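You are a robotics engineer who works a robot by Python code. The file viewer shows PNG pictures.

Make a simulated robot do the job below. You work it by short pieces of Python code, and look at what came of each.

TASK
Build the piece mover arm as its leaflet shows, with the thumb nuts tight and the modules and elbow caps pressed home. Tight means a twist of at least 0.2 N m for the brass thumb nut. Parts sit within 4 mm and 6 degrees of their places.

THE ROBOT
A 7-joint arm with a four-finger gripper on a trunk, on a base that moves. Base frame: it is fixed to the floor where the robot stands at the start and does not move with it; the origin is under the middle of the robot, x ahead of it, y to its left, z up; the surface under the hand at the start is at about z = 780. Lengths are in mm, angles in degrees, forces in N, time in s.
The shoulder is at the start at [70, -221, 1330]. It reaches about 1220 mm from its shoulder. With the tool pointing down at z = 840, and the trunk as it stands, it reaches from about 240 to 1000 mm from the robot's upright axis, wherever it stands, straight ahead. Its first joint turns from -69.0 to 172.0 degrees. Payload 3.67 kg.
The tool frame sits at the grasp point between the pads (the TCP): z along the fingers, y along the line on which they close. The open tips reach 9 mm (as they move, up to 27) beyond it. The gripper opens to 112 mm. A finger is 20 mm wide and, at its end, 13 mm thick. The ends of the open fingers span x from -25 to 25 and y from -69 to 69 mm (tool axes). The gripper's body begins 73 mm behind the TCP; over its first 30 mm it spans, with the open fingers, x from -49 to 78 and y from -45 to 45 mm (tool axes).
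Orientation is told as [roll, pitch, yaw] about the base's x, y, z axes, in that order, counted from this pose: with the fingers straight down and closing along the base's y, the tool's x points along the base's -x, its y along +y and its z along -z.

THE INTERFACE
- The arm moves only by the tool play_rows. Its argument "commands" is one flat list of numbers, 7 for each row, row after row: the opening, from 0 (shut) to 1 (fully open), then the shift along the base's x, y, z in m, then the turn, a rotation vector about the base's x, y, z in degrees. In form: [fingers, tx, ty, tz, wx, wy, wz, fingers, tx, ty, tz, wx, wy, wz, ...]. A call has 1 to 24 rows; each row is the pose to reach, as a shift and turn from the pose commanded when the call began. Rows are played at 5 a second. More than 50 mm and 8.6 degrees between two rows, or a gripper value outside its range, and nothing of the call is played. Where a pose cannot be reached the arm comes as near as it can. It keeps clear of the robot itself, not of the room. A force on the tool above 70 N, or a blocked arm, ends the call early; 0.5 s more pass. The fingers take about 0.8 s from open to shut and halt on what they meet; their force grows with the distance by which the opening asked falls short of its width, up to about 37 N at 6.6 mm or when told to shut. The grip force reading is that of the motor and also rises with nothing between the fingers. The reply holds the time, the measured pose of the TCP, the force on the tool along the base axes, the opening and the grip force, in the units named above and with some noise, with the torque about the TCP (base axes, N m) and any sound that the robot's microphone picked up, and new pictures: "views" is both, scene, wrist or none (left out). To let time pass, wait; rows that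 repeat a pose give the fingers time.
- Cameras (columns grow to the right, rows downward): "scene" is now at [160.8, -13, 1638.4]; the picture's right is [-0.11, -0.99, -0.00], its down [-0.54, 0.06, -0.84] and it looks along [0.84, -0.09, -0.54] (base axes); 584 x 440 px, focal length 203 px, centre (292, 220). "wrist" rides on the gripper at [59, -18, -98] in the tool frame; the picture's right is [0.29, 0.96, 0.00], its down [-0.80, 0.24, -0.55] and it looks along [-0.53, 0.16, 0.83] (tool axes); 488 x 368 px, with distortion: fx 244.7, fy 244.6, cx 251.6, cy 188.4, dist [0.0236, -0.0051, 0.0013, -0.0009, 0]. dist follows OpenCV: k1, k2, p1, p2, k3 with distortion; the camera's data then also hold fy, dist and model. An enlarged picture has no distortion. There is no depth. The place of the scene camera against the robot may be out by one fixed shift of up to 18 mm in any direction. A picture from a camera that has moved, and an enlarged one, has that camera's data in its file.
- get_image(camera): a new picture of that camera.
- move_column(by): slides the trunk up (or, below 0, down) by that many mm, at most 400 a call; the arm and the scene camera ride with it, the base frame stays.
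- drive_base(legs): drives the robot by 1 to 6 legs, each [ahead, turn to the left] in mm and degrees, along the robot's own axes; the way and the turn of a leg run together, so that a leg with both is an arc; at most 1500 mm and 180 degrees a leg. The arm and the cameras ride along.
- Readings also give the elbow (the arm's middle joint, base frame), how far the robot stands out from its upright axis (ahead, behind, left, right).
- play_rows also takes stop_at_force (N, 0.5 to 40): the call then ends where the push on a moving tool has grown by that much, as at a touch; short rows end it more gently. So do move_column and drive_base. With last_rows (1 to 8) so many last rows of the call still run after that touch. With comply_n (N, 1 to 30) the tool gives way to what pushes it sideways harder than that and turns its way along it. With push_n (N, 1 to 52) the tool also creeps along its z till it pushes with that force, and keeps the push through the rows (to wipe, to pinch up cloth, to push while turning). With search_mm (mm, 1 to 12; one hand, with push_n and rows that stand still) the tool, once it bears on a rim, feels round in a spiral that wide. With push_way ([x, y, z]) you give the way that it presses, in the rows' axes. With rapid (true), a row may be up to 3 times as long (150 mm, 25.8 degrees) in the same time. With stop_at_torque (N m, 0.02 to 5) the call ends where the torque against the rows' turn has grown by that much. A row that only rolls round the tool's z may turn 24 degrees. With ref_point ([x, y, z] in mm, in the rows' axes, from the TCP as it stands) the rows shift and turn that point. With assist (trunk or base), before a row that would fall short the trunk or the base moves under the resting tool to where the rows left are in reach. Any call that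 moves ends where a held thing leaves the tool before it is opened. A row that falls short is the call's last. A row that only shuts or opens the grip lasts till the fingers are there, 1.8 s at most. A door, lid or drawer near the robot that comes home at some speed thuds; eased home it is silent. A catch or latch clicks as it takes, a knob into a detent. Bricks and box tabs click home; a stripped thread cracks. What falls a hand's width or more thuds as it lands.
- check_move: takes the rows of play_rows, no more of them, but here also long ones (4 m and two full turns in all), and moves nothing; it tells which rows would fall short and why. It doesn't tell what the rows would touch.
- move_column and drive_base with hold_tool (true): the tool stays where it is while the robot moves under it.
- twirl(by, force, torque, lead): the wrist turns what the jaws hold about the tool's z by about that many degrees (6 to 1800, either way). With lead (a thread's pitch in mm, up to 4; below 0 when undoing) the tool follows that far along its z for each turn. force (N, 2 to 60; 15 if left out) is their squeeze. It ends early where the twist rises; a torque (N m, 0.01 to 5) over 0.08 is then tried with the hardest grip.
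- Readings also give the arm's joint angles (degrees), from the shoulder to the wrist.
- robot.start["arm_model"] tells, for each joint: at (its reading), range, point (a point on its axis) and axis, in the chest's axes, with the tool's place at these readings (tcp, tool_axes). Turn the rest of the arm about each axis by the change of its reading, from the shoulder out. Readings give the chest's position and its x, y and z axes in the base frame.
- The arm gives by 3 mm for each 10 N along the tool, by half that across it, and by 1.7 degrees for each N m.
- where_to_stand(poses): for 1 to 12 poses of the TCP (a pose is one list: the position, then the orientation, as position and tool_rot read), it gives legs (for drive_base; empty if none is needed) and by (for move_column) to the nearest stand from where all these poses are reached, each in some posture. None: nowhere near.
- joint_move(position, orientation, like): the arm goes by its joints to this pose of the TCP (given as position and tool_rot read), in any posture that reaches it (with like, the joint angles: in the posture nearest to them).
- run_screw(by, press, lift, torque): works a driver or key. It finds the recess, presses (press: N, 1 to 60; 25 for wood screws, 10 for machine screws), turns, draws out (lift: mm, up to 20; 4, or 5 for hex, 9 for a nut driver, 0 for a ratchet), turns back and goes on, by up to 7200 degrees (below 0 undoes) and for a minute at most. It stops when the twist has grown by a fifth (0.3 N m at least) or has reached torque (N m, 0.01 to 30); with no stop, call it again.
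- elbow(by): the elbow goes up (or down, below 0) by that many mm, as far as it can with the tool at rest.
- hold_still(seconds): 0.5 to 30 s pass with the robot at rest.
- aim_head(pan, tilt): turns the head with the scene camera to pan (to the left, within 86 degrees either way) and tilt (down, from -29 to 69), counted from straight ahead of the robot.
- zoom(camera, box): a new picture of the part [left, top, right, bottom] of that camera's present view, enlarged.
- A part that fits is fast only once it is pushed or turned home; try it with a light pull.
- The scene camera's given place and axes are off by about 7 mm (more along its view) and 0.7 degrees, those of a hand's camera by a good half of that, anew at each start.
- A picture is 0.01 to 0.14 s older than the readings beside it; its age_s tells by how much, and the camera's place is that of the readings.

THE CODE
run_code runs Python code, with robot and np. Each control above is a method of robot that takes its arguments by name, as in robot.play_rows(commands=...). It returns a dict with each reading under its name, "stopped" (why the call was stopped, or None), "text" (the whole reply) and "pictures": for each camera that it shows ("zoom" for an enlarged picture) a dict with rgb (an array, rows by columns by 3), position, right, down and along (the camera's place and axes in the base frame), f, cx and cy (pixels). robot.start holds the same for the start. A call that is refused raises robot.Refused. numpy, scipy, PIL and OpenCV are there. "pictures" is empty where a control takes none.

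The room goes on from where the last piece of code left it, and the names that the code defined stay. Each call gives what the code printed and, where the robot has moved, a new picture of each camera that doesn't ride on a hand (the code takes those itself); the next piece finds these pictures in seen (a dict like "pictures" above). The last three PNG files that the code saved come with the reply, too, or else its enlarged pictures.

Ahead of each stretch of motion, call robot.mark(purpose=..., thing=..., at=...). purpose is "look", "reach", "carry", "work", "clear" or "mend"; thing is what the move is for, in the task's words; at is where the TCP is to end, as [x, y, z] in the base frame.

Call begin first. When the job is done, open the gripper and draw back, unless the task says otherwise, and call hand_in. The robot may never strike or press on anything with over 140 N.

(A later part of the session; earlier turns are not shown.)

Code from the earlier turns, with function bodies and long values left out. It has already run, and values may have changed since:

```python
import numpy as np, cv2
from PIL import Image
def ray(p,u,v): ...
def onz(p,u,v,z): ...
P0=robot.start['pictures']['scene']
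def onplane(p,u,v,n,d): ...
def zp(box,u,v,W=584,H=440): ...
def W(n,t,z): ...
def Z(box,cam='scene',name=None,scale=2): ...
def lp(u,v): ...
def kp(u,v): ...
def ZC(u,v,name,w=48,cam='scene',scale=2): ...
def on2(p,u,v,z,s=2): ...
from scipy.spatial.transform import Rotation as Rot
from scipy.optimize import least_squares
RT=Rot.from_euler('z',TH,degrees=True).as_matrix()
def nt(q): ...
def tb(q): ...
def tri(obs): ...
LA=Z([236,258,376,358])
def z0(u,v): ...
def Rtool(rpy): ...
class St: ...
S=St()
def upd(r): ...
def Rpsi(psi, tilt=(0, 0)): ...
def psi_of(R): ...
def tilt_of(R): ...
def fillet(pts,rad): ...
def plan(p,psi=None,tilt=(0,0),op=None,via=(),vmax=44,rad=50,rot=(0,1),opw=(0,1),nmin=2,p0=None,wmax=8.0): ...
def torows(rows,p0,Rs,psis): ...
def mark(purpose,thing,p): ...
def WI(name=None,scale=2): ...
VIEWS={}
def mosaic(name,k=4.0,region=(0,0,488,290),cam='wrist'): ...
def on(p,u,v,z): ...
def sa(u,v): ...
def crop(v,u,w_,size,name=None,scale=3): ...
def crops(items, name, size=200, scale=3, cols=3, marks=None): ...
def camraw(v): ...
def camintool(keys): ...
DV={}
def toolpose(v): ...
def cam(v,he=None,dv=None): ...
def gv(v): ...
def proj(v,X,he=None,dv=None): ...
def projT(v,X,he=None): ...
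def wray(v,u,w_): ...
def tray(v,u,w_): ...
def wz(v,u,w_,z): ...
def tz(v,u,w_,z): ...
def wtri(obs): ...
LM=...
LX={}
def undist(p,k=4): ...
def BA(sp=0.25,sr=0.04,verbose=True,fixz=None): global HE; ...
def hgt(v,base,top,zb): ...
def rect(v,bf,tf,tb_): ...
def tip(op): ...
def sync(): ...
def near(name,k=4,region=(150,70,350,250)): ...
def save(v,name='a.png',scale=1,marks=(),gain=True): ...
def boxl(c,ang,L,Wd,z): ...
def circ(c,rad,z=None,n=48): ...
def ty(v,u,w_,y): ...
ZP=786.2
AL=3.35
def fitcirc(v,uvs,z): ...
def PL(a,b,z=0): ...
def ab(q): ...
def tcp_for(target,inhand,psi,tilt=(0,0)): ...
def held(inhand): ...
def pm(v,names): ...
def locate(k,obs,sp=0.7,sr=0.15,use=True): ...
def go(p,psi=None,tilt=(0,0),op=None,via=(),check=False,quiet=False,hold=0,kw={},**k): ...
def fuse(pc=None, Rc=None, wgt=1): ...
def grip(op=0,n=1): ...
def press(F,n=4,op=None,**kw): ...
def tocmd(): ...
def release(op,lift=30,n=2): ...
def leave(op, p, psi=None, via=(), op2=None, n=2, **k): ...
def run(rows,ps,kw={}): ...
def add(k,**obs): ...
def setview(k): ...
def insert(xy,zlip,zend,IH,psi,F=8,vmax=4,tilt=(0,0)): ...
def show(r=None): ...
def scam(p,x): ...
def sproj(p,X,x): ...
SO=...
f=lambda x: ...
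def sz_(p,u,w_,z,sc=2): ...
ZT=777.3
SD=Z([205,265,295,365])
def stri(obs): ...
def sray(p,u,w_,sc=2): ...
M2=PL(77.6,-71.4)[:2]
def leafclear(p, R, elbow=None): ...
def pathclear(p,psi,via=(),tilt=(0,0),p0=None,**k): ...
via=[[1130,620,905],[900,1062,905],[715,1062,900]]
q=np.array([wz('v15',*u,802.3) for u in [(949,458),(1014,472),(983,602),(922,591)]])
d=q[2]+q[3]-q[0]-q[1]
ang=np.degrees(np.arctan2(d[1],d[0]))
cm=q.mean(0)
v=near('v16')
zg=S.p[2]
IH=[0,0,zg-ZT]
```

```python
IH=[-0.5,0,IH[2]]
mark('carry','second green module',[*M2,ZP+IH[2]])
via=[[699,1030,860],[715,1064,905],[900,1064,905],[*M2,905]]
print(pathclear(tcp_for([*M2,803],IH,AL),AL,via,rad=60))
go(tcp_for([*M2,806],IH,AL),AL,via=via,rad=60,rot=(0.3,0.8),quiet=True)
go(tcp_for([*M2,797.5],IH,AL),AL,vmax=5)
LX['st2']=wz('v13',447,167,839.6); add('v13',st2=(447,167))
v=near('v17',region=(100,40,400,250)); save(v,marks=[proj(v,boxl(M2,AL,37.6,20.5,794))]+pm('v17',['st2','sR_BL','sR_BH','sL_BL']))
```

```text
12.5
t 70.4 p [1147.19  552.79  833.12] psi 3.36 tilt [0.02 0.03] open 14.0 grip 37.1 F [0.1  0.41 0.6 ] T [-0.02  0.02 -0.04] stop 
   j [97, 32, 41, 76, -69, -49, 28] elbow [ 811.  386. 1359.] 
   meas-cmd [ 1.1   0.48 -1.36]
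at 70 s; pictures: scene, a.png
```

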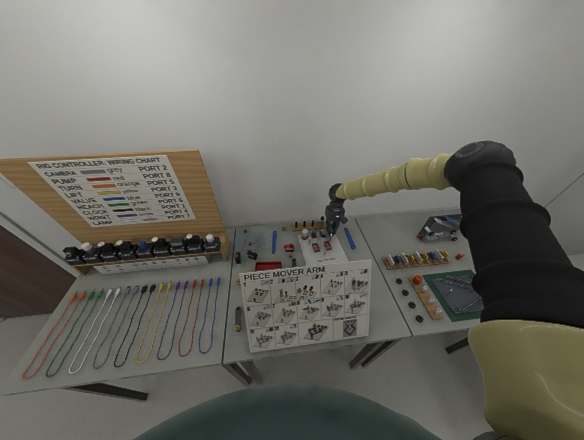

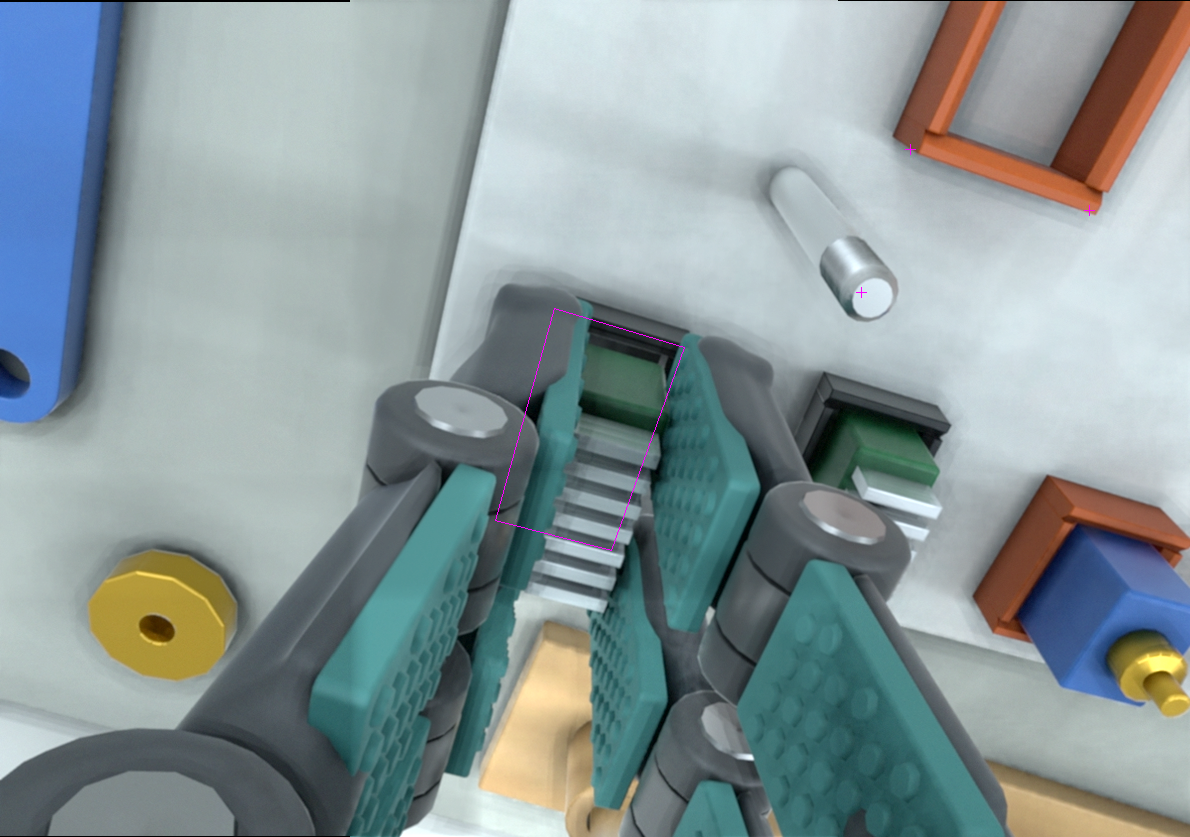

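```python
add('v17',st2=(872,298),sR_BL=(916,153),sR_BH=(1096,214),vsb_FL=(1049,476),m1b_FL=(826,372))
add('v13',vsb_FL=(810,405)); add('v1',vsb_FL=(902,748),m1b_FL=(758,703))
BA(0.6,0.12,verbose=False); setview('v17'); print(DV['v17'],S.p,psi_of(S.R),tilt_of(S.R),held(IH),M2,LX['st2'])
r=insert(M2,795.3,ZP-3,IH,AL,F=6)
if held(IH)[2]<793:
    mark('work','second green module',[*S.p[:2],ZP+IH[2]])
    r=press(25,n=6); print(held(IH))
```

```text
HE [ 5.42  0.54 -8.89  0.14 -0.05 -0.01] sd [0.42 0.34 0.64 0.12 0.12 0.07] fing [24.12  5.31 -0.39] {'v2': (56.2, 25.6), 'v1': (79.6, 20.9), 'v0': (112.1, 9.0)} rms 0.38
[-0.05 -0.47 -0.12 -0.01 -0.03 -0.  ] [1147.73  553.12  831.41] 3.4300769602406054 [0.11 0.09] [1148.17  553.22  795.38] [1147.36  552.68] [1102.74  567.3   840.8 ]
t 71.8 p [1146.79  552.3   827.26] psi 3.40 tilt [ 0.17 -0.02] open 14.0 grip 37.0 F [ 2.57  0.38 -0.7 ] T [ 0.02 -0.11 -0.02] stop stopped in row 4: the force on the tool changed by as much as was asked; th
   j [97, 32, 41, 76, -68, -49, 28] elbow [ 813.  390. 1356.] 
   meas-cmd [-0.07 -0.34  8.04]
   held at [1147.3   552.44  791.24]
t 73.3 p [1147.7   552.36  823.59] psi 3.39 tilt [0.01 0.01] open 14.0 grip 36.9 F [-0.57 -1.39 26.2 ] T [-0.03  0.07  0.05] stop 
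   j [96, 31, 41, 75, -68, -49, 27] elbow [ 816.  392. 1354.] {'mean force': [0.57, -0.27, 17.36], 'heard': 'snap'}
[1148.19  552.39  787.56]
at 73 s; pictures: scene
```

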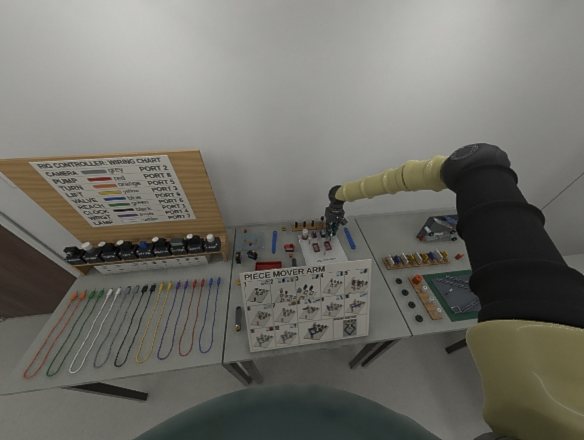

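```python
def warpwall(k,d,T=(450,800),Zr=(560,900),s=1.5):
    tt,zz=np.meshgrid(np.arange(T[0],T[1],1/s),np.arange(Zr[1],Zr[0],-1/s))
    X=np.c_[(d+(tt.ravel()-680)*0.0225),tt.ravel(),zz.ravel()]; uv=proj(k,X).astype(np.float32)
    g=VIEWS[k]['rgb'].astype(np.float32).mean(2)
    im=cv2.remap(g,uv[:,0].reshape(tt.shape)-.5,uv[:,1].reshape(tt.shape)-.5,cv2.INTER_LINEAR,borderValue=0)
    return im
def bp(im):
    return cv2.GaussianBlur(im,(0,0),1.5)-cv2.GaussianBlur(im,(0,0),8)
ims=[np.clip(128+25*bp(warpwall(k,1275,Zr=(700,950))),0,255) for k in ('v5','v9','v8','v2')]
Image.fromarray(np.vstack([np.hstack(ims[:2]),np.hstack(ims[2:])]).astype(np.uint8)).save('a.png')
for k,uv in [('v5',(1921,178)),('v5',(1600,510)),('v8',(1190,412)),('v8',(1000,682)),('v17',(0,703)),('v11',(1921,903)),('v11',(1650,1143))]: print(k,wz(k,*uv,ZT))
```

```text
v5 [1264.53  749.31  777.3 ]
v5 [1253.79  686.98  777.3 ]
v8 [1262.97  837.4   777.3 ]
v8 [1261.1   765.52  777.3 ]
v17 [1255.42  457.93  777.3 ]
v11 [1265.51  955.75  777.3 ]
v11 [1260.97  842.72  777.3 ]
at 73 s; pictures: a.png
```

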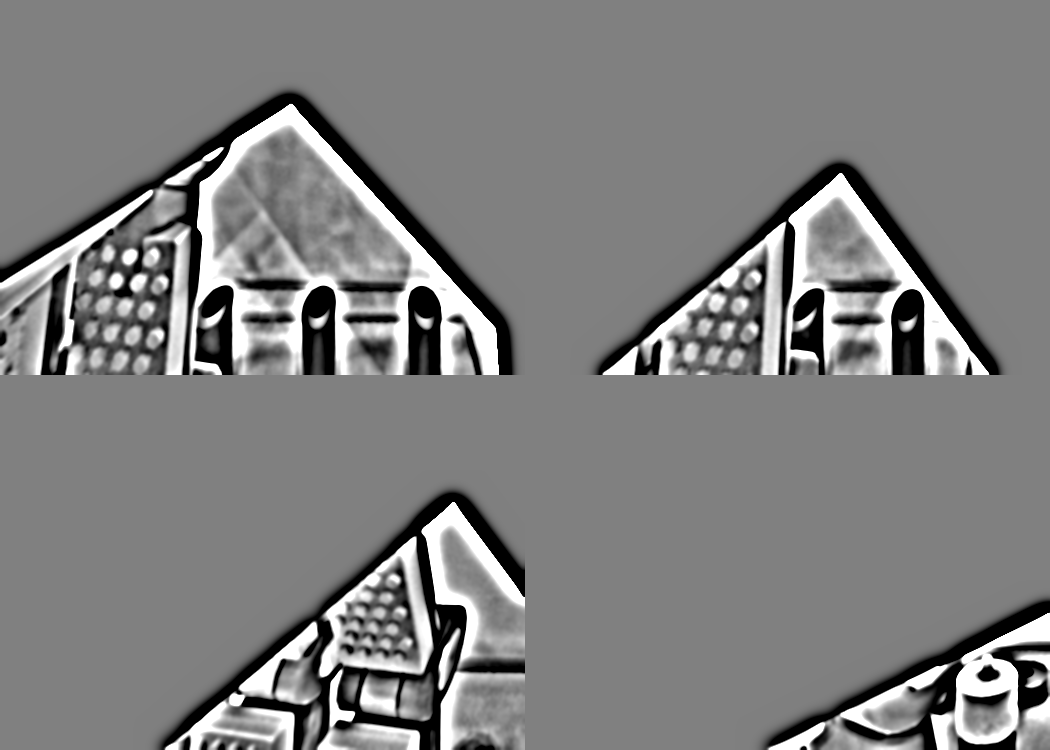

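```python
import os
print(sorted(os.listdir('.'))[:12]); print(Image.open('005_zoom.png').info)
mark('look','wall behind the spacers',S.p)
r=upd(robot.aim_head(pan=-5,tilt=12)); fuse()
H1=r['pictures']['scene']
for nm,X in dict(b1=[1270,15,1803],b2=[1290,1465,1792]).items(): print(nm,sproj(H1,np.array(X),np.zeros(6)))
```

```text
['.link', '.mark', '.new', '.shown', 'a.png', 'b.png', 'c.png', 'now.json', 'pics', 'printed.txt']
Traceback (most recent call last):
  File "code60", line 3, in <module>
    print(sorted(os.listdir('.'))[:12]); print(Image.open('005_zoom.png').info)
                                               ~~~~~~~~~~^^^^^^^^^^^^^^^^
FileNotFoundError: [Errno 2] No such file or directory: '005_zoom.png'
at 73 s; pictures: none, as the robot has not moved
```

```python
mark('look','wall behind the spacers',S.p)
pc,Rc,rc=S.p.copy(),S.R.copy(),S.r
r=robot.aim_head(pan=-5,tilt=12)
H1=r['pictures']['scene']
for nm,X in dict(b1=[1270,15,1803],b2=[1290,1465,1792]).items(): print(nm,sproj(H1,np.array(X),np.zeros(6)))
u=sproj(H1,np.array([1270,15,1803]),np.zeros(6))[0]; HB1=ZC(*u,'a.png',w=97,scale=1)
u=sproj(H1,np.array([1290,1465,1792]),np.zeros(6))[0]; HB2=ZC(*u,'b.png',w=97,scale=1)
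crops([(P0,433,34),(P0,160,58)],'c.png',size=40,scale=12)
```

```text
b1 [[468.88 146.24]]
b2 [[ 89.82 142.78]]
at 75 s; pictures: scene, a.png, b.png, c.png
```

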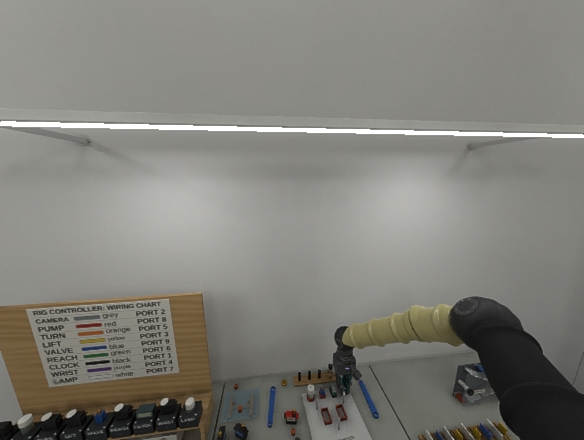

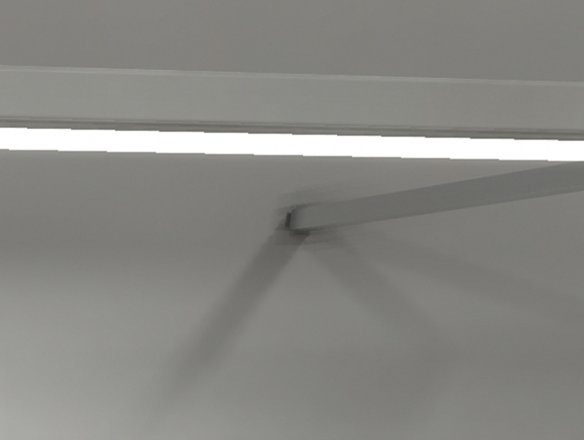

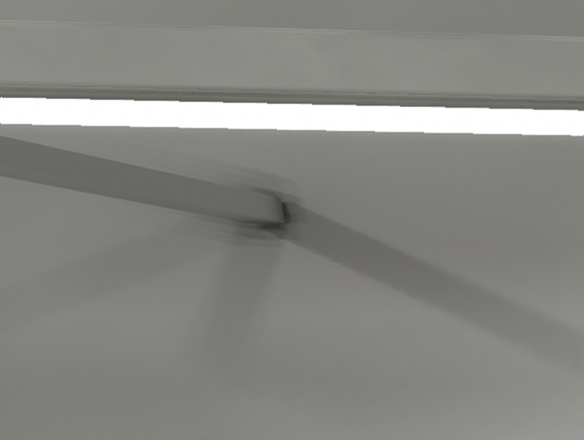

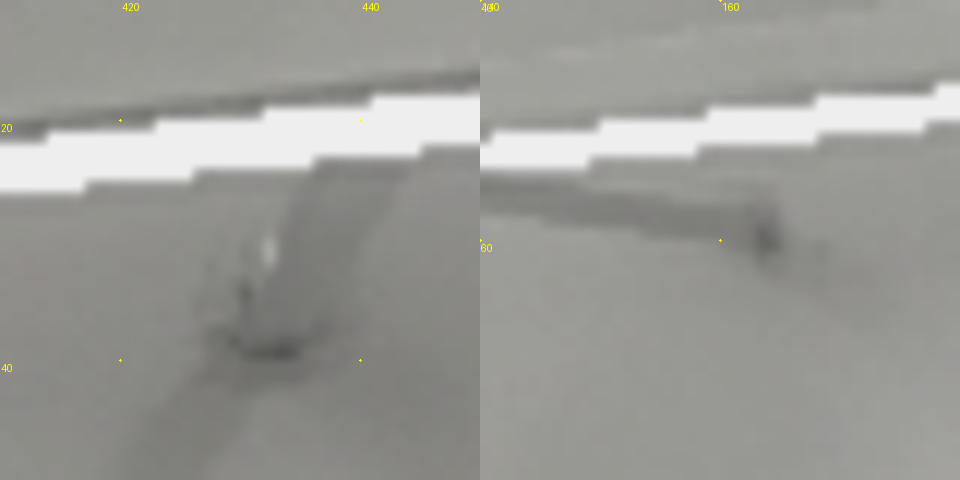

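```python
HT=ZC(325,392,'a.png',w=97,scale=2)
def scam2(p,x,hd):
    o,C=camraw(p); return o+C@x[:3]+RT.T@Rot.from_euler('z',hd,degrees=True).apply(x[6:9]),C@Rot.from_rotvec(x[3:6],degrees=True).as_matrix()
def sproj2(p,X,x,hd):
    o,C=scam2(p,x,hd); y=(np.array(X)-o)@C; return np.array([p['cx']+p['f']*y[0]/y[2],p['cy']+p['f']*y[1]/y[2]])
bx=[220,205,310,273]
LX['leafTR']=np.array([809.4,546.1,1042.2])
O2=[(p,n,u/2,w_/2,-33,1.0) for p,n,u,w_ in SO]+[(P0,n,*zp(bx,u,w_),0,0.25) for n,u,w_ in [('st1',291,165),('st3',306,220),('sp1',312,108),('sp2',348,118),('sp3',384,127),('pnoz',233,119),('nutM',262,123),('lk1b',216,121)]]+[(P0,'leafTR',*z0(438,141),0,0.4),(LA,'leafTR',564,19,-33,1.5)]
def f(x): return np.r_[np.concatenate([(sproj2(p,LX[n],x,hd)-[u,w_])/sg for p,n,u,w_,hd,sg in O2]),x[:3]/8,x[3:6]/0.8,x[6:9]/10]
s=least_squares(f,np.zeros(9),loss='soft_l1'); print(s.x,s.fun[30:].round(1))
def sray2(p,u,w_,x,hd):
    o,C=scam2(p,x,hd); d=C@np.array([(u-p['cx'])/p['f'],(w_-p['cy'])/p['f'],1]); return o,d/np.linalg.norm(d)
print(stri([sray2(P0,430,39.3,s.x,0),sray2(HB1,291,230,s.x,-33)]),stri([sray2(P0,164,60.8,s.x,0),sray2(HB2,286,225,s.x,-33)]))
print({n:(sproj2(HT,LX[n],s.x,-33)*2).round() for n in ('sp1','sp2','nutM','lk1b','st1','st3')})
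```

```text
[  1.49   0.85  11.08   0.16   1.05   0.36  15.13  -3.26 -11.87] [ 1.3 -0.4  1.1  0.1  0.8  0.3  0.4 -0.1  0.4  0.4 -0.9 -0.4  0.8 -1.1
  0.2  0.7  2.3  1.2  1.4  0.3  0.2  0.1  1.4  0.2  1.3  0.4  1.5 -0.3
 -1.2]
(array([1260.62,   12.18, 1778.5 ]), [0.88, 0.88]) (array([1274.95, 1409.33, 1768.61]), [2.26, 2.26])
{'sp1': array([271., 202.]), 'sp2': array([392., 188.]), 'nutM': array([ 89., 308.]), 'lk1b': array([-48., 389.]), 'st1': array([486., 497.]), 'st3': array([750., 734.])}
at 75 s; pictures: a.png
```

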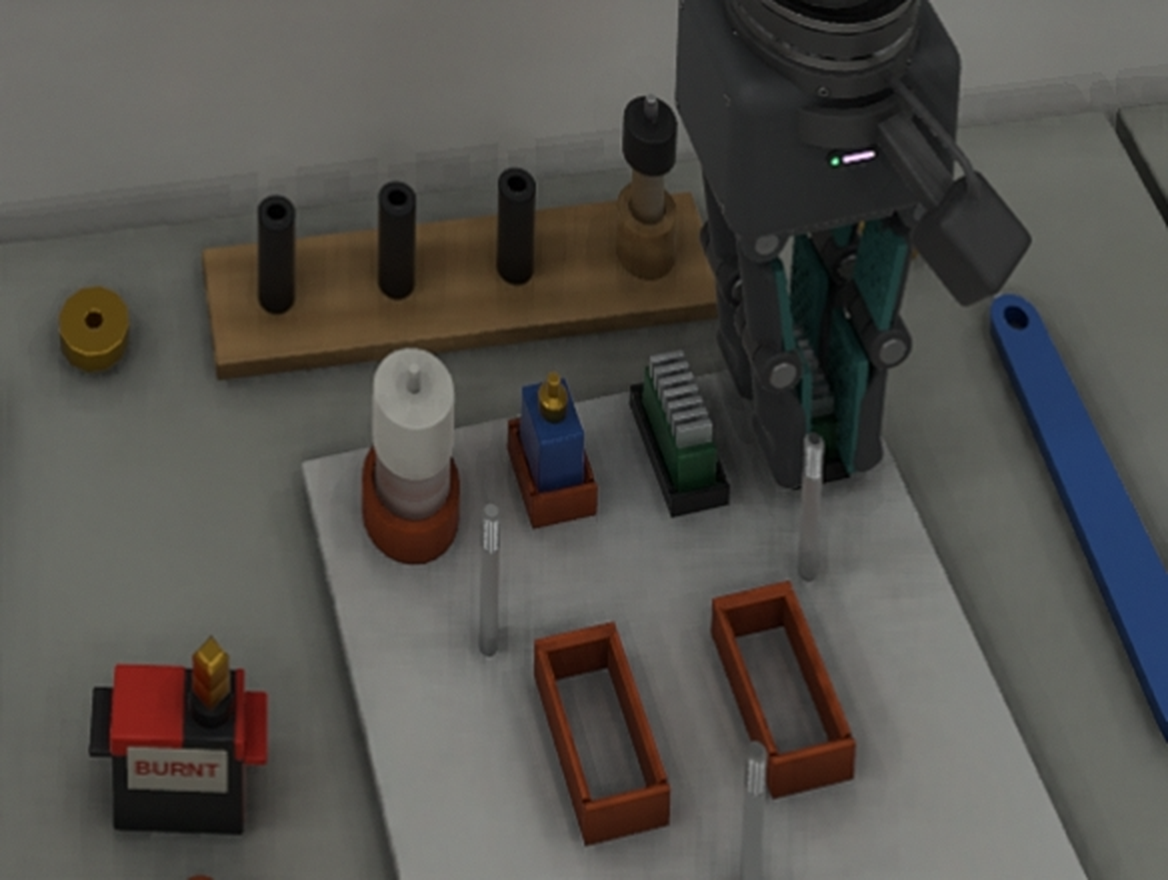

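```python
O2+=[(HT,n,u/2,w_/2,-33,1.0) for n,u,w_ in [('sp1',276,210),('sp2',397,195),('sp3',517,181),('nutM',93,318),('st1',491,511),('st3',757,750),('st2',814,440),('skLb',586,842),('sRb',774,794)]]
s=least_squares(f,np.zeros(9),loss='soft_l1'); print(s.x,s.fun[30:].round(1)); SX2=s.x
print(stri([sray2(P0,430,39.3,s.x,0),sray2(HB1,291,230,s.x,-33)]),stri([sray2(P0,164,60.8,s.x,0),sray2(HB2,286,225,s.x,-33)]))
def sz2(p,u,w_,z,hd=-33):
    o,d=sray2(p,u,w_,SX2,hd); return o+d*(z-o[2])/d[2]
print('edge',sz2(HT,1114/2,112/2,ZT),sz2(HT,0,243/2,ZT),sz2(P0,427,263.5,ZT,0))
print('pin top',stri([sray2(HT,652/2,100/2,SX2,-33),sray2(P0,*zp(bx,424,115),SX2,0)]))
print('rack',sz2(HT,218/2,378/2,ZT),sz2(HT,217/2,364/2,785),wz('v5',1837,133,785))
```

```text
[ 2.17  8.4  13.51  0.04  0.96  0.5  20.52 -4.8  -3.58] [ 1.4 -0.4  1.3  0.3  0.9  0.1  0.6 -0.3  0.6  0.1 -0.8 -0.3  1.  -1.2
  0.3  0.7  2.1  1.7  1.2  0.5 -0.4  0.7 -0.3  0.7 -0.5  0.8 -0.3 -0.4
  0.4 -0.5  0.6 -0.5  0.  -2.3  0.   0.3 -0.7  0.4  0.3  1.1  1.7  0.1
  1.2  0.6  2.1 -0.5 -0.4]
(array([1266.07,   11.66, 1775.27]), [0.41, 0.41]) (array([1273.78, 1402.25, 1767.87]), [2.75, 2.75])
edge [1250.76  378.09  777.3 ] [1260.91  822.14  777.3 ] [1262.23 -294.31  777.3 ]
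pin top (array([1214.51,  584.61,  853.84]), [0.55, 0.55])
rack [1199.06  748.27  777.3 ] [1197.92  748.79  785.  ] [1241.79  747.47  785.  ]
at 75 s; pictures: none, as the robot has not moved
```

```python
S.p,S.R,S.r=pc,Rc,rc
mark('clear','second green module',[*S.p[:2],880])
release(28,lift=45)
robot.aim_head(pan=-5,tilt=45)
TL=(0,-4)
def gpt(pt,zt,psi,tilt): return tcp_for(pt,[0,0,zt],psi,tilt)
sp=LX['sp3']; g=gpt([sp[0],sp[1],814],20,AL,TL)
mark('reach','spacer',g)
go(gpt([sp[0],sp[1],842],20,AL,TL),AL,tilt=TL,op=28,via=[[1150,556,900],[1210,630,900]],rad=30,rot=(0,0.6),hold=1)
v=near('v18',region=(100,40,400,250)); save(v,marks=pm('v18',['sp1','sp2','sp3','m1_BL','vs_BH','plBL']))
```

```text
t 76.5 p [1149.03  550.43  863.75] psi 3.28 tilt [-0.05 -0.  ] open 28.5 grip 0.0 F [-0.15 -0.33  0.2 ] T [-0.03 -0.01 -0.03] stop 
   j [101, 32, 40, 78, -68, -50, 28] elbow [ 807.  383. 1384.] 
t 79.6 p [1215.5   636.12  861.31] psi 3.37 tilt [-0.15 -4.03] open 28.5 grip 0.0 F [-0.14  0.03 -0.2 ] T [ 0.    0.01 -0.01] stop 
   j [97, 23, 44, 69, -67, -50, 31] elbow [ 849.  457. 1357.] 
   meas-cmd [-2.33  3.34 -1.07]
at 80 s; pictures: scene, a.png
```

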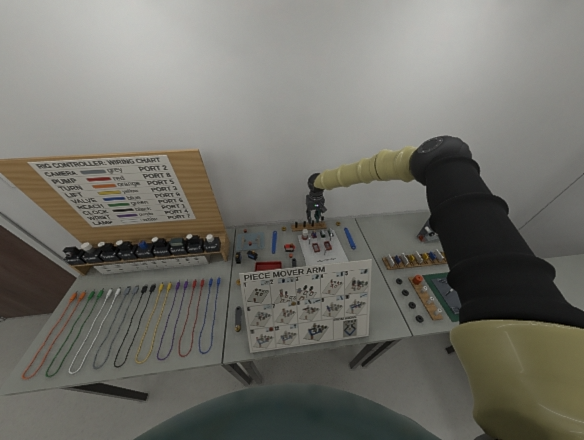

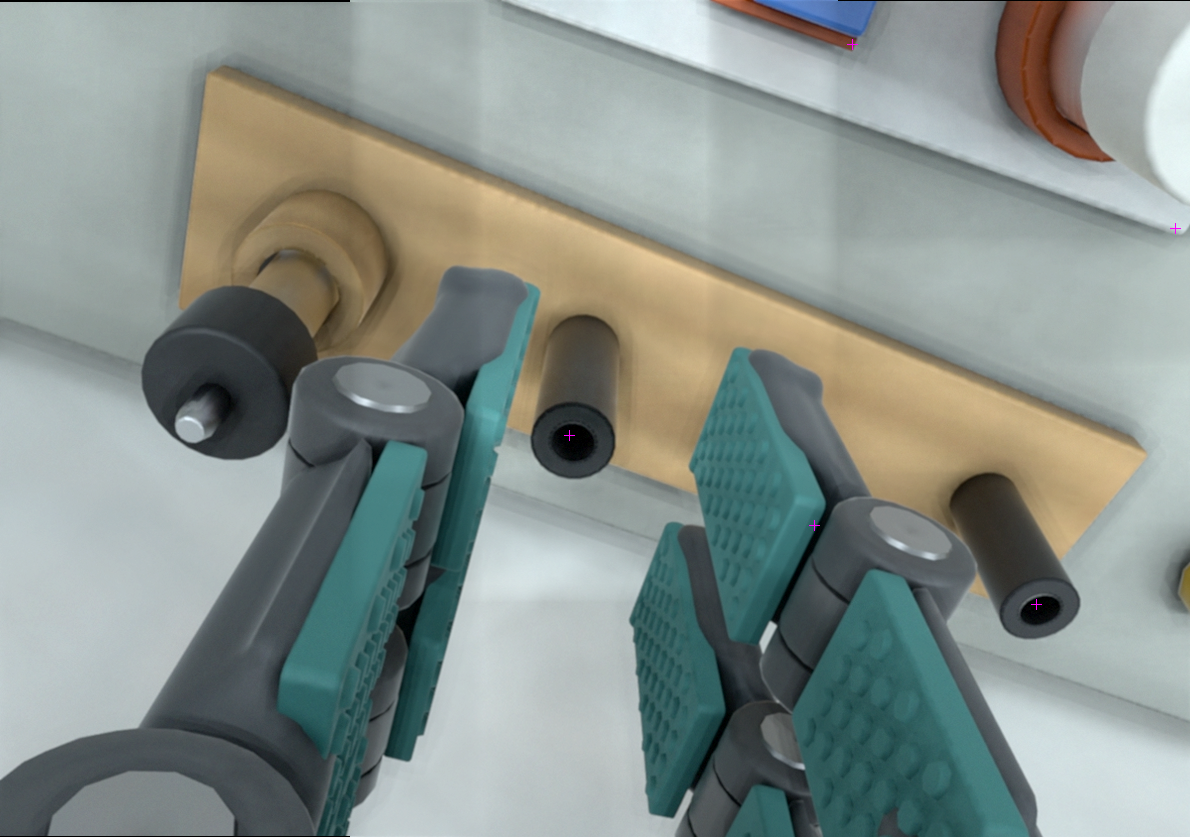

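```python
add('v18',sp3=(573,440),sp1=(1039,608),vs_BH=(853,50),pinT=(192,427))
BA(0.6,0.12,verbose=False); setview('v18'); print(DV['v18'],S.p,LX['sp3'],LX['sp1'],LX['sp2'])
sp=LX['sp3']; print('dia',fitcirc('v18',[(531,440),(616,440),(574,403),(573,478)],sp[2]),fitcirc('v18',[(551,440),(595,440),(573,422),(573,460)],sp[2]))
o,d=wray('v18',584,316); s_=(sp[0]-6.5-o[0])/d[0]; print('spacer foot',o+d*s_)
print('pin',stri([sray2(HT,652/2,100/2,SX2,-33),wray('v18',192,427)]))
go(gpt([sp[0],sp[1],814],20,AL,TL),AL,tilt=TL,op=24,via=[gpt([sp[0],sp[1],832],20,AL,TL)],vmax=5,rad=5,kw=dict(stop_at_force=6))
v=near('v19'); save(v,marks=[projT(v,circ([0,0],6.5,12.7))])
```

```text
HE [ 5.55  0.48 -9.08  0.13 -0.05 -0.02] sd [0.4  0.33 0.6  0.11 0.12 0.07] fing [24.17  5.32 -0.32] {'v2': (56.2, 25.7), 'v1': (79.6, 21.0), 'v0': (112.1, 9.0)} rms 0.38
[-0.31 -0.35 -0.09 -0.01  0.01 -0.  ] [1214.4   637.26  860.77] [1218.15  634.43  822.26] [1220.1   724.02  822.1 ] [1219.33  679.1   822.08]
dia (array([1218.38,  634.65]), np.float64(6.862141953218653), np.float64(0.03509502585982727)) (array([1218.37,  634.56]), np.float64(3.51689401005515), np.float64(0.06191072268376141))
spacer foot [1211.65  632.37  786.8 ]
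pin (array([1222.56,  582.05,  845.55]), [0.5, 0.5])
t 81.5 p [1216.78  634.07  834.28] psi 3.38 tilt [ 0.02 -3.97] open 24.2 grip 0.1 F [0.21 0.24 0.  ] T [0.   0.   0.03] stop 
   j [94, 23, 44, 66, -66, -49, 29] elbow [ 852.  462. 1336.] 
   meas-cmd [ 0.1  -1.21  1.09]
at 82 s; pictures: scene, a.png
```

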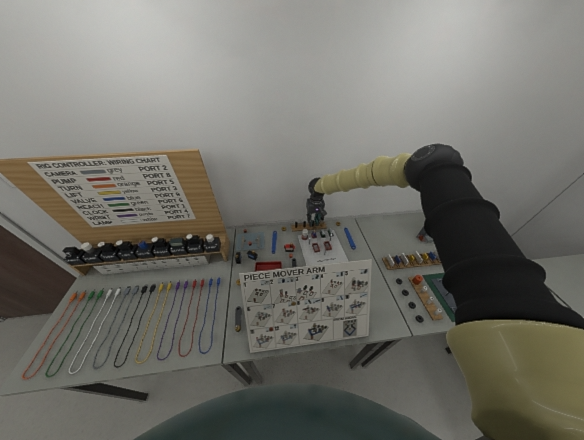

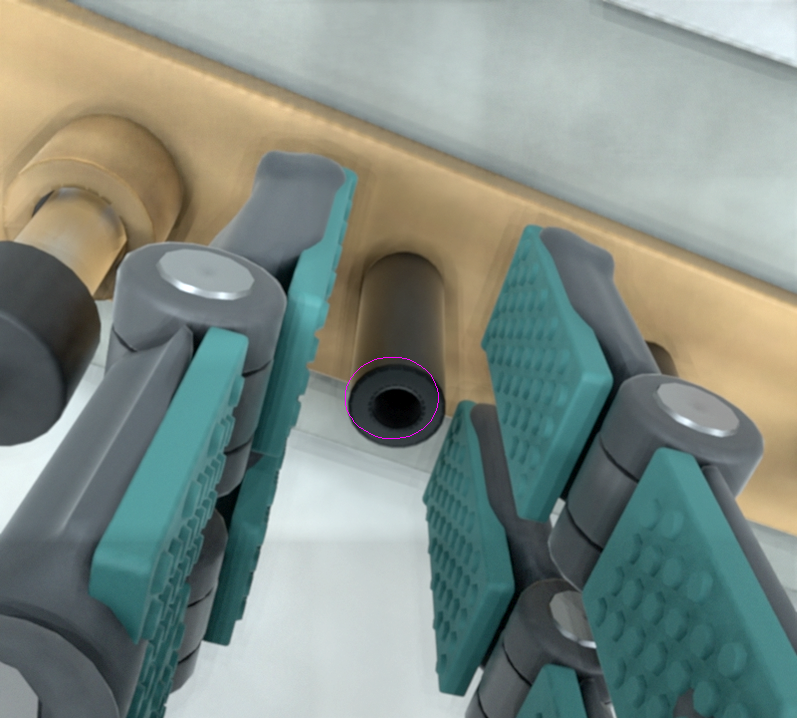

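```python
grip(0)
mark('carry','spacer',[*LX['st2'][:2],834])
go(S.p+[0,0,22],AL,tilt=TL,vmax=5,kw=dict(stop_at_force=8))
v=near('v20'); save(v,marks=[projT(v,circ([0,0],6.9,12)),projT(v,circ([0,0],6.9,48))])
```

```text
t 82.1 p [1216.83  633.76  834.77] psi 3.38 tilt [ 0.04 -3.94] open 7.9 grip 36.5 F [-0.39  0.46  0.2 ] T [-0.01 -0.01 -0.01] stop 
   j [95, 23, 44, 66, -66, -49, 29] elbow [ 852.  462. 1336.] {'mean force': [0.16, 0.1, 0.51]}
   meas-est [ 0.17 -1.26  1.97]
t 83.8 p [1216.83  633.49  856.96] psi 3.36 tilt [ 0.05 -3.95] open 7.5 grip 36.7 F [0.67 0.63 0.1 ] T [0.01 0.01 0.01] stop 
   j [96, 23, 43, 68, -66, -50, 29] elbow [ 848.  457. 1356.] 
   meas-cmd [-0.   -0.9   0.65]
at 84 s; pictures: scene, a.png
```

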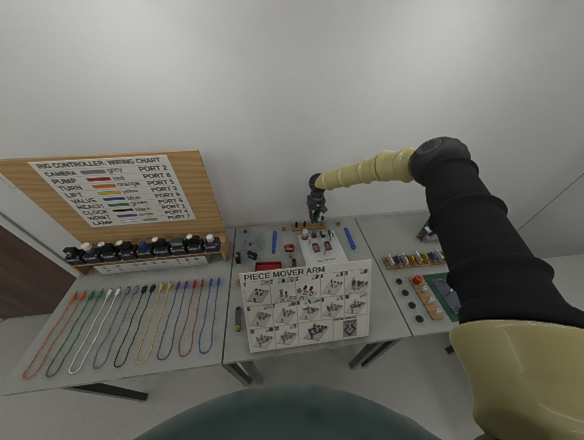

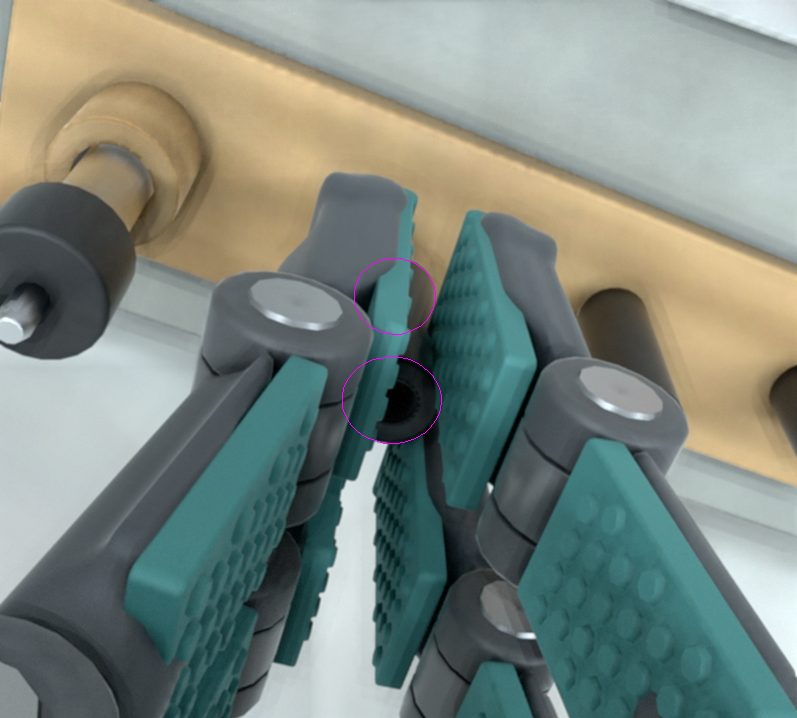

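```python
IH=[0,0,48]
st=LX['st2']; print(st,LX['st1'],LX['st3'])
def approach(tgt,IH,psi,via,zhi,zlo,tilt=(0,0),**k):
    # one flowing move that slows down over the last few mm, so the arm comes to rest without sway
    rows,psi0,t0,p0=plan(tcp_for([*tgt[:2],zhi],IH,psi,tilt),psi,tilt,k.pop('op',None),via,**k)
    o,q,ps,tl=rows[-1]
    for s in (0.4,0.7,0.9,1,1): rows.append((o,q+np.array([0,0,(zlo-zhi)*s]),ps,tl))
    r=run(rows,psi0); pc=rows[-1][1]
    if not r['stopped']: S.p=pc+0.5*(S.pm-pc); S.R=Rot.from_matrix([Rpsi(psi,tilt),S.Rm]).mean().as_matrix()
    return r
approach(st,IH,AL,[[1215,632,905],[1106,569,908]],851,843,rad=30,rot=(0.2,0.8))
v=near('v21',region=(100,40,400,250)); save(v,marks=pm('v21',['st2','st3','sR_BL','sR_BH','sR_FL','sR_FH','sL_BL','sL_FL','vsb_FL','m1b_FL'])+[projT(v,circ([0,0],6.9,48))])
```

```text
[1102.75  567.34  840.94] [1096.3   676.66  840.21] [1021.95  617.31  840.08]
t 86.1 p [1101.69  566.35  891.5 ] psi 3.48 tilt [ 0.15 -0.26] open 7.5 grip 36.3 F [-0.43  0.33  0.  ] T [0.01 0.02 0.02] stop 
   j [107, 34, 37, 88, -70, -48, 35] elbow [ 791.  366. 1422.] 
   meas-cmd [-1.06 -0.99  0.5 ]
at 86 s; pictures: scene, a.png
```

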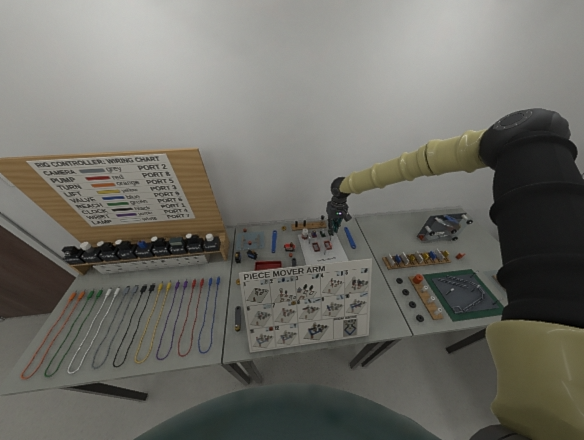

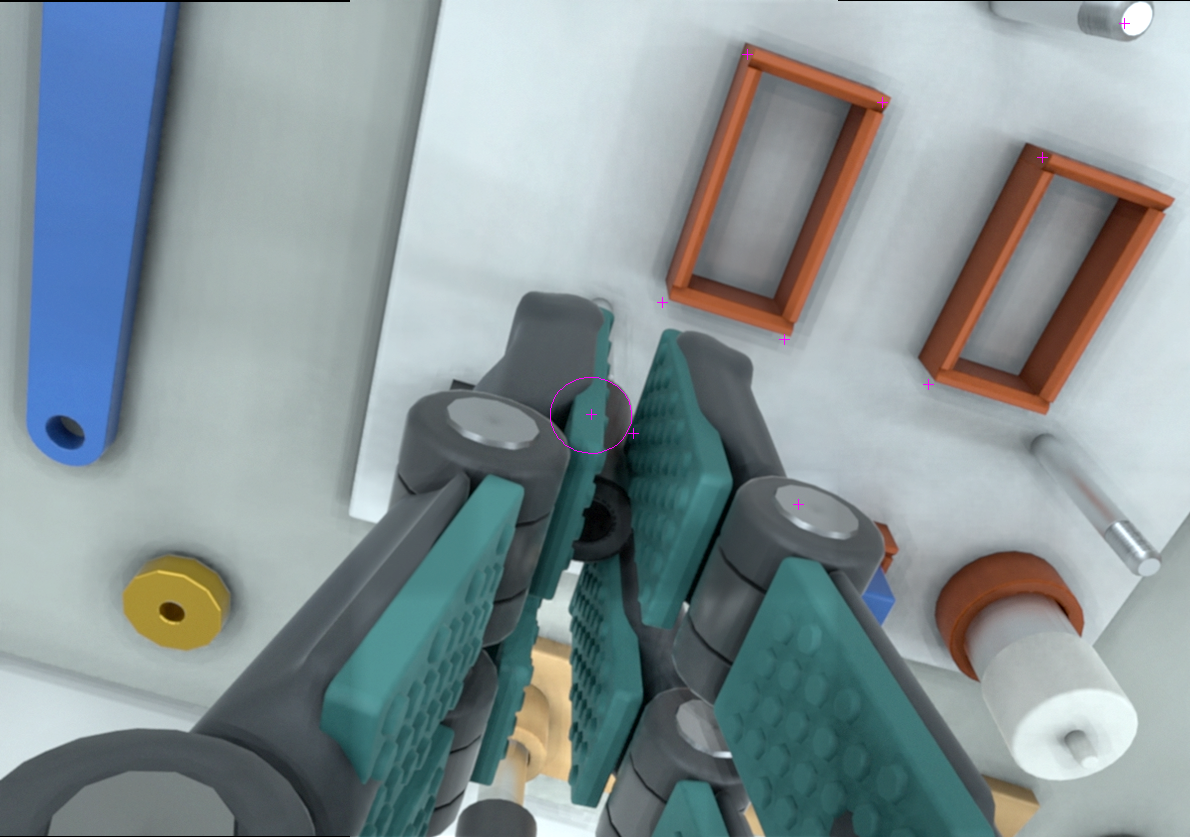

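```python
add('v21',st3=(1137,18),sR_FL=(752,49),sR_FH=(890,98),sR_BL=(668,298),sR_BH=(791,336),sL_FL=(1050,153),sL_BL=(936,381),sL_FH=(1173,198),st1=(1149,567),plBR=(349,517),nutR=(171,611),lk2s=(65,432))
add('v17',nutR=(156,629)); add('v1',lk2s=(319,723),lk2b=(292,298))
BA(0.6,0.12,verbose=False); est=S.p.copy(); setview('v21'); print(DV['v21'],est,S.p,tilt_of(S.R),held(IH),LX['st2'],LX['nutR'],LX['lk2s'])
r=insert(LX['st2'],841.5,ZP-4,IH,AL,F=6,vmax=5)
```

```text
HE [ 5.58  0.49 -9.09  0.13 -0.06 -0.01] sd [0.39 0.31 0.6  0.1  0.11 0.07] fing [24.17  5.32 -0.31] {'v2': (56.2, 25.7), 'v1': (79.6, 21.0), 'v0': (112.1, 9.0)} rms 0.4
[ 0.91 -0.61 -0.35 -0.01 -0.03 -0.05] [1102.22  566.85  891.25] [1102.6   566.16  891.55] [ 0.18 -0.26] [1102.82  566.31  843.55] [1102.62  567.44  840.97] [1248.37  479.26  749.29] [1174.14  458.99  784.81]
t 87.1 p [1102.19  568.35  891.39] psi 3.44 tilt [ 0.12 -0.26] open 7.5 grip 37.0 F [-0.87  0.29 -0.3 ] T [-0.01 -0.01  0.01] stop stopped in row 3: the force on the tool changed by as much as was asked; th
   j [107, 34, 37, 88, -70, -48, 35] elbow [ 790.  368. 1419.] 
   meas-cmd [-0.43  0.91 61.19]
   held at [1102.41  568.45  843.39]
at 87 s; pictures: scene
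```

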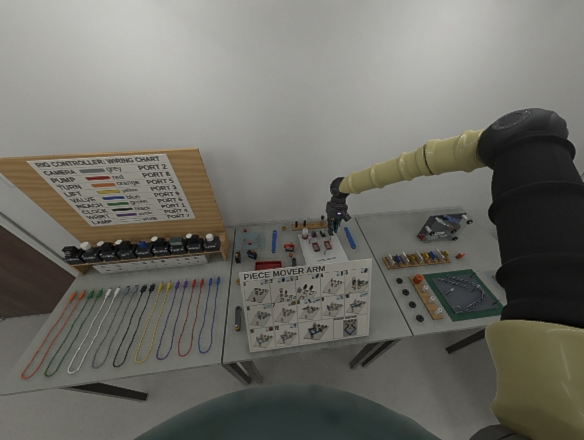

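```python
LM['nutR']=[('v17',156,629)]
v=near('v22',region=(100,40,400,250))
mk=pm('v22',['st2','st3','sR_BL','sR_BH','sR_FL','sR_FH','sL_BL','sL_FL','st1'])
print(np.round(mk,1).tolist())
v6=mosaic('v22z',k=6,region=(205,110,290,200))
save(v,marks=mk); save(v6,'b.png',marks=[projT(v6,circ([0,0],6.9,48)),projT(v6,circ([0,0],6.9,12))])
```

```text
[[584.7, 413.2], [1119.6, 20.1], [657.3, 301.1], [779.6, 338.2], [740.4, 51.2], [877.6, 100.0], [924.9, 383.1], [1038.3, 154.8], [1137.3, 568.5]]
at 87 s; pictures: a.png, b.png
```

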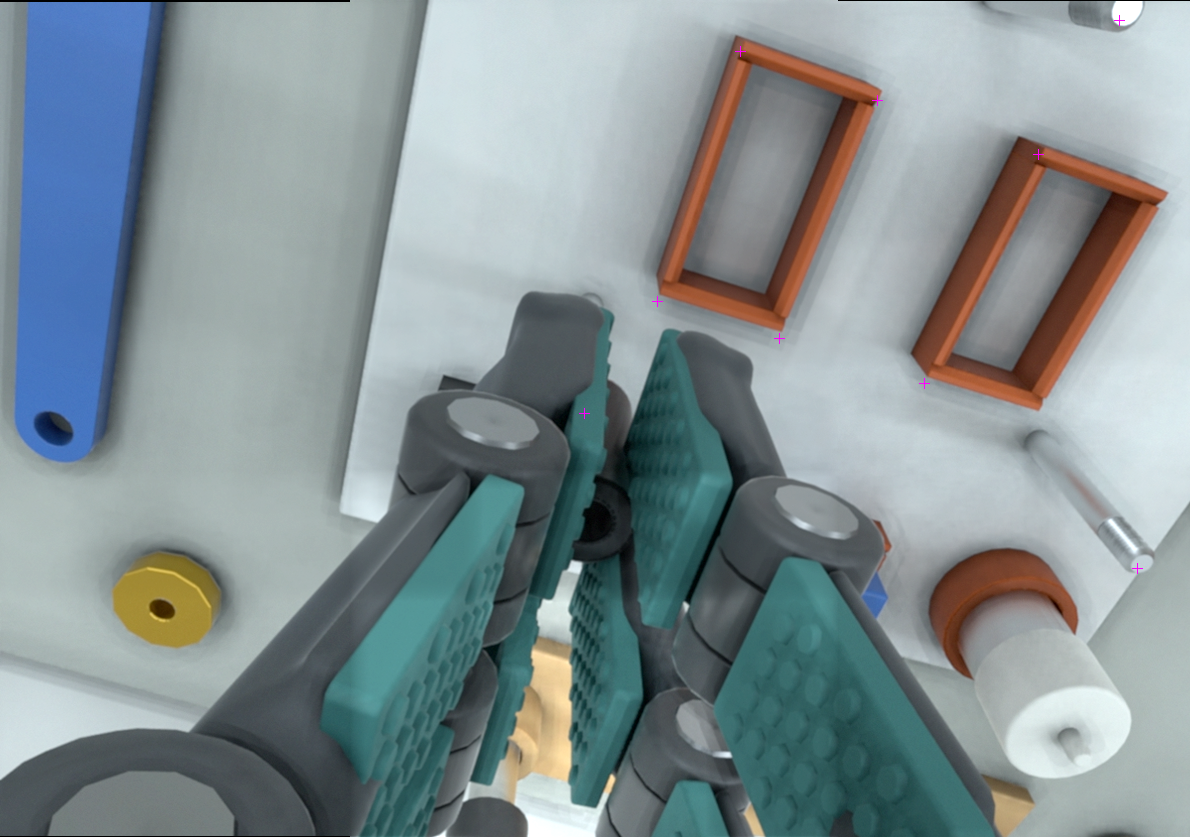

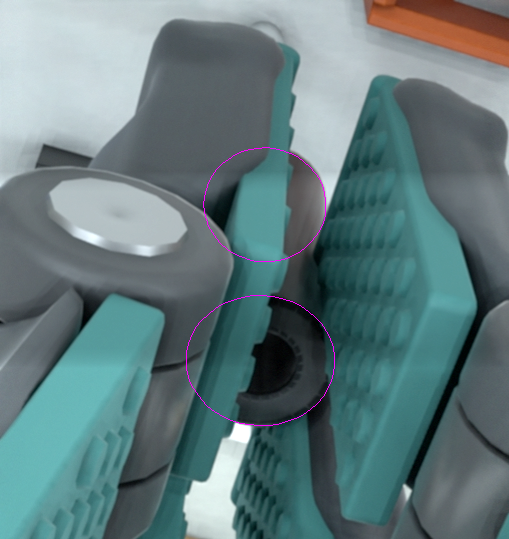

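```python
locate('v22',[('st3',1127,11),('sR_FL',742,42),('sR_FH',881,92),('sR_BL',659,293),('sR_BH',782,331),('sL_FL',1041,147),('sL_BL',928,375),('st1',1142,563)])
print(held(IH),LX['st2'])
def patch(box=(260,45,341.3,106.3)):
    z=robot.zoom(camera='wrist',box=list(box))['pictures']['zoom']; return z['rgb'].astype(np.float32).mean(2),z
def shift(a,b):
    M=np.eye(2,3,dtype=np.float32); cv2.findTransformECC(cv2.GaussianBlur(a,(0,0),2),cv2.GaussianBlur(b,(0,0),2),M,cv2.MOTION_TRANSLATION,(3,100,1e-6)); return M[:,2]
a0,z=patch(); print(toolpose(z)[0],nt(S.r['chest position']))
for i in range(4):
    r=robot.hold_still(seconds=0.5); a1,z=patch(); print(r['t'],'shift mm',shift(a0,a1)*200/z['f'],'pic',toolpose(z)[0],'read',nt(r['position']),'chest',nt(r['chest position']),r['mean force'])
```

```text
dv [ 1.23  0.03 -0.02  0.08 -0.13  0.01] res [[-1.4, -1.5], [1.2, 0.3], [-0.0, -0.4], [0.3, 1.3], [0.0, 0.6], [1.3, -0.1], [-0.3, 1.8], [-1.0, -0.5]] p [1102.79  568.23  891.36] psi 3.49 tilt [ 0.2  -0.36]
[1103.09  568.4   843.36] [1102.62  567.44  840.97]
[1101.56  568.21  891.38] [ 305.62  878.83 1322.9 ]
87.7 shift mm [-0.78  0.14] pic [1102.98  570.21  890.82] read [1102.22  568.72  891.7 ] chest [ 305.79  878.94 1323.  ] [-0.15, -0.12, 0.82]
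88.2 shift mm [-0.84  0.14] pic [1103.03  570.17  890.83] read [1102.22  568.72  891.7 ] chest [ 305.76  878.8  1323.  ] [0.28, -0.43, 1.08]
88.7 shift mm [-0.83  0.14] pic [1102.96  570.12  890.84] read [1102.22  568.72  891.7 ] chest [ 305.76  878.8  1323.  ] [0.15, -0.18, 1.38]
89.2 shift mm [-0.85  0.15] pic [1102.96  570.13  890.84] read [1102.22  568.72  891.7 ] chest [ 305.76  878.8  1323.  ] [0.22, -0.18, 1.26]
at 89 s; pictures: scene, 396_zoom.png, 398_zoom.png, 400_zoom.png
```

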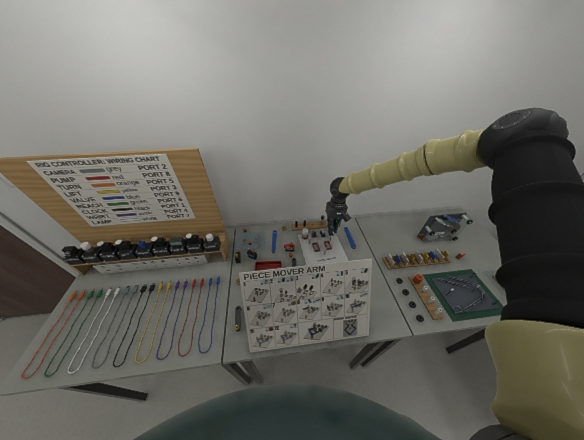

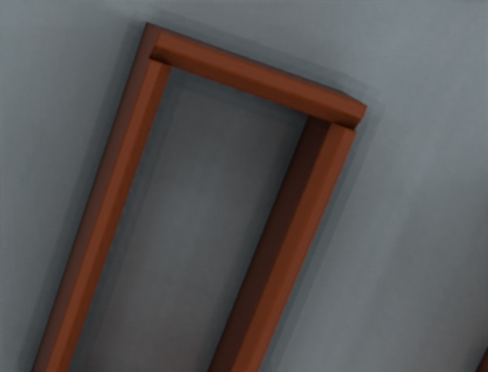

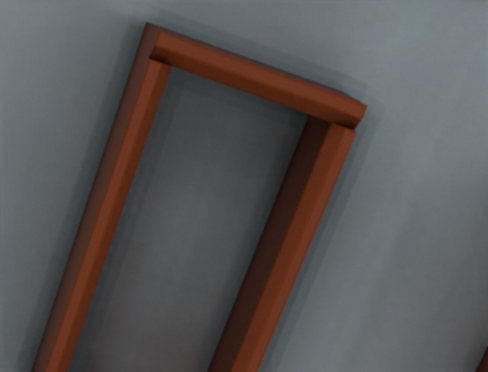

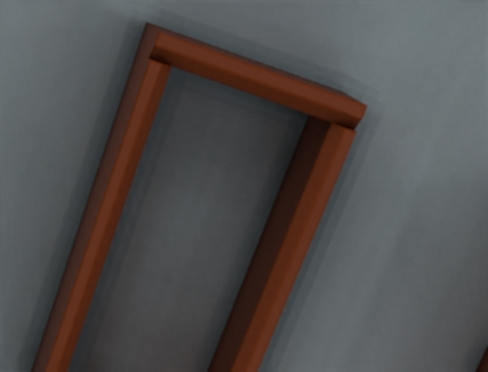

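```python
S.r=r; S.p=S.p+np.array([-0.35,0.78,0]); IH=[0,0,50]
tg=LX['st2']
r=go(tcp_for([*tg[:2],ZP-4],IH,AL),AL,via=[tcp_for([*tg[:2],842.2],IH,AL)],rad=0.5,vmax=3.5,kw=dict(stop_at_force=6)); print(held(IH))
```

```text
t 91.2 p [1102.35  566.35  877.72] psi 3.55 tilt [0.16 0.02] open 7.5 grip 36.9 F [-0.07  0.31  2.  ] T [ 0.01  0.03 -0.02] stop stopped in row 7: the force on the tool changed by as much as was asked; th
   j [106, 34, 36, 87, -70, -48, 34] elbow [ 792.  372. 1413.] 
   meas-cmd [-0.27 -1.09 45.52]
[1102.34  566.49  827.72]
at 91 s; pictures: scene
```

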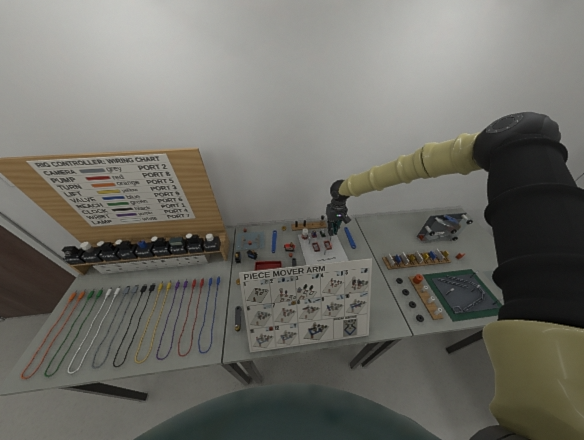

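```python
def settle():
    pc,Rc=S.p,S.R
    r=upd(robot.hold_still(seconds=0.5)); fuse(pc,Rc,0.4); return r
v=near('v23',region=(100,40,400,250))
mk=pm('v23',['st2','sR_BL','sR_BH','sR_FL','sR_FH','sL_BL','sL_FL','st1'])
v6=mosaic('v23z',k=6,region=(205,110,290,200))
save(v,marks=mk); save(v6,'b.png',marks=[projT(v6,circ([0,0],6.9,50)),projT(v6,circ([0,0],6.9,12))])
```

```text
at 91 s; pictures: a.png, b.png
```

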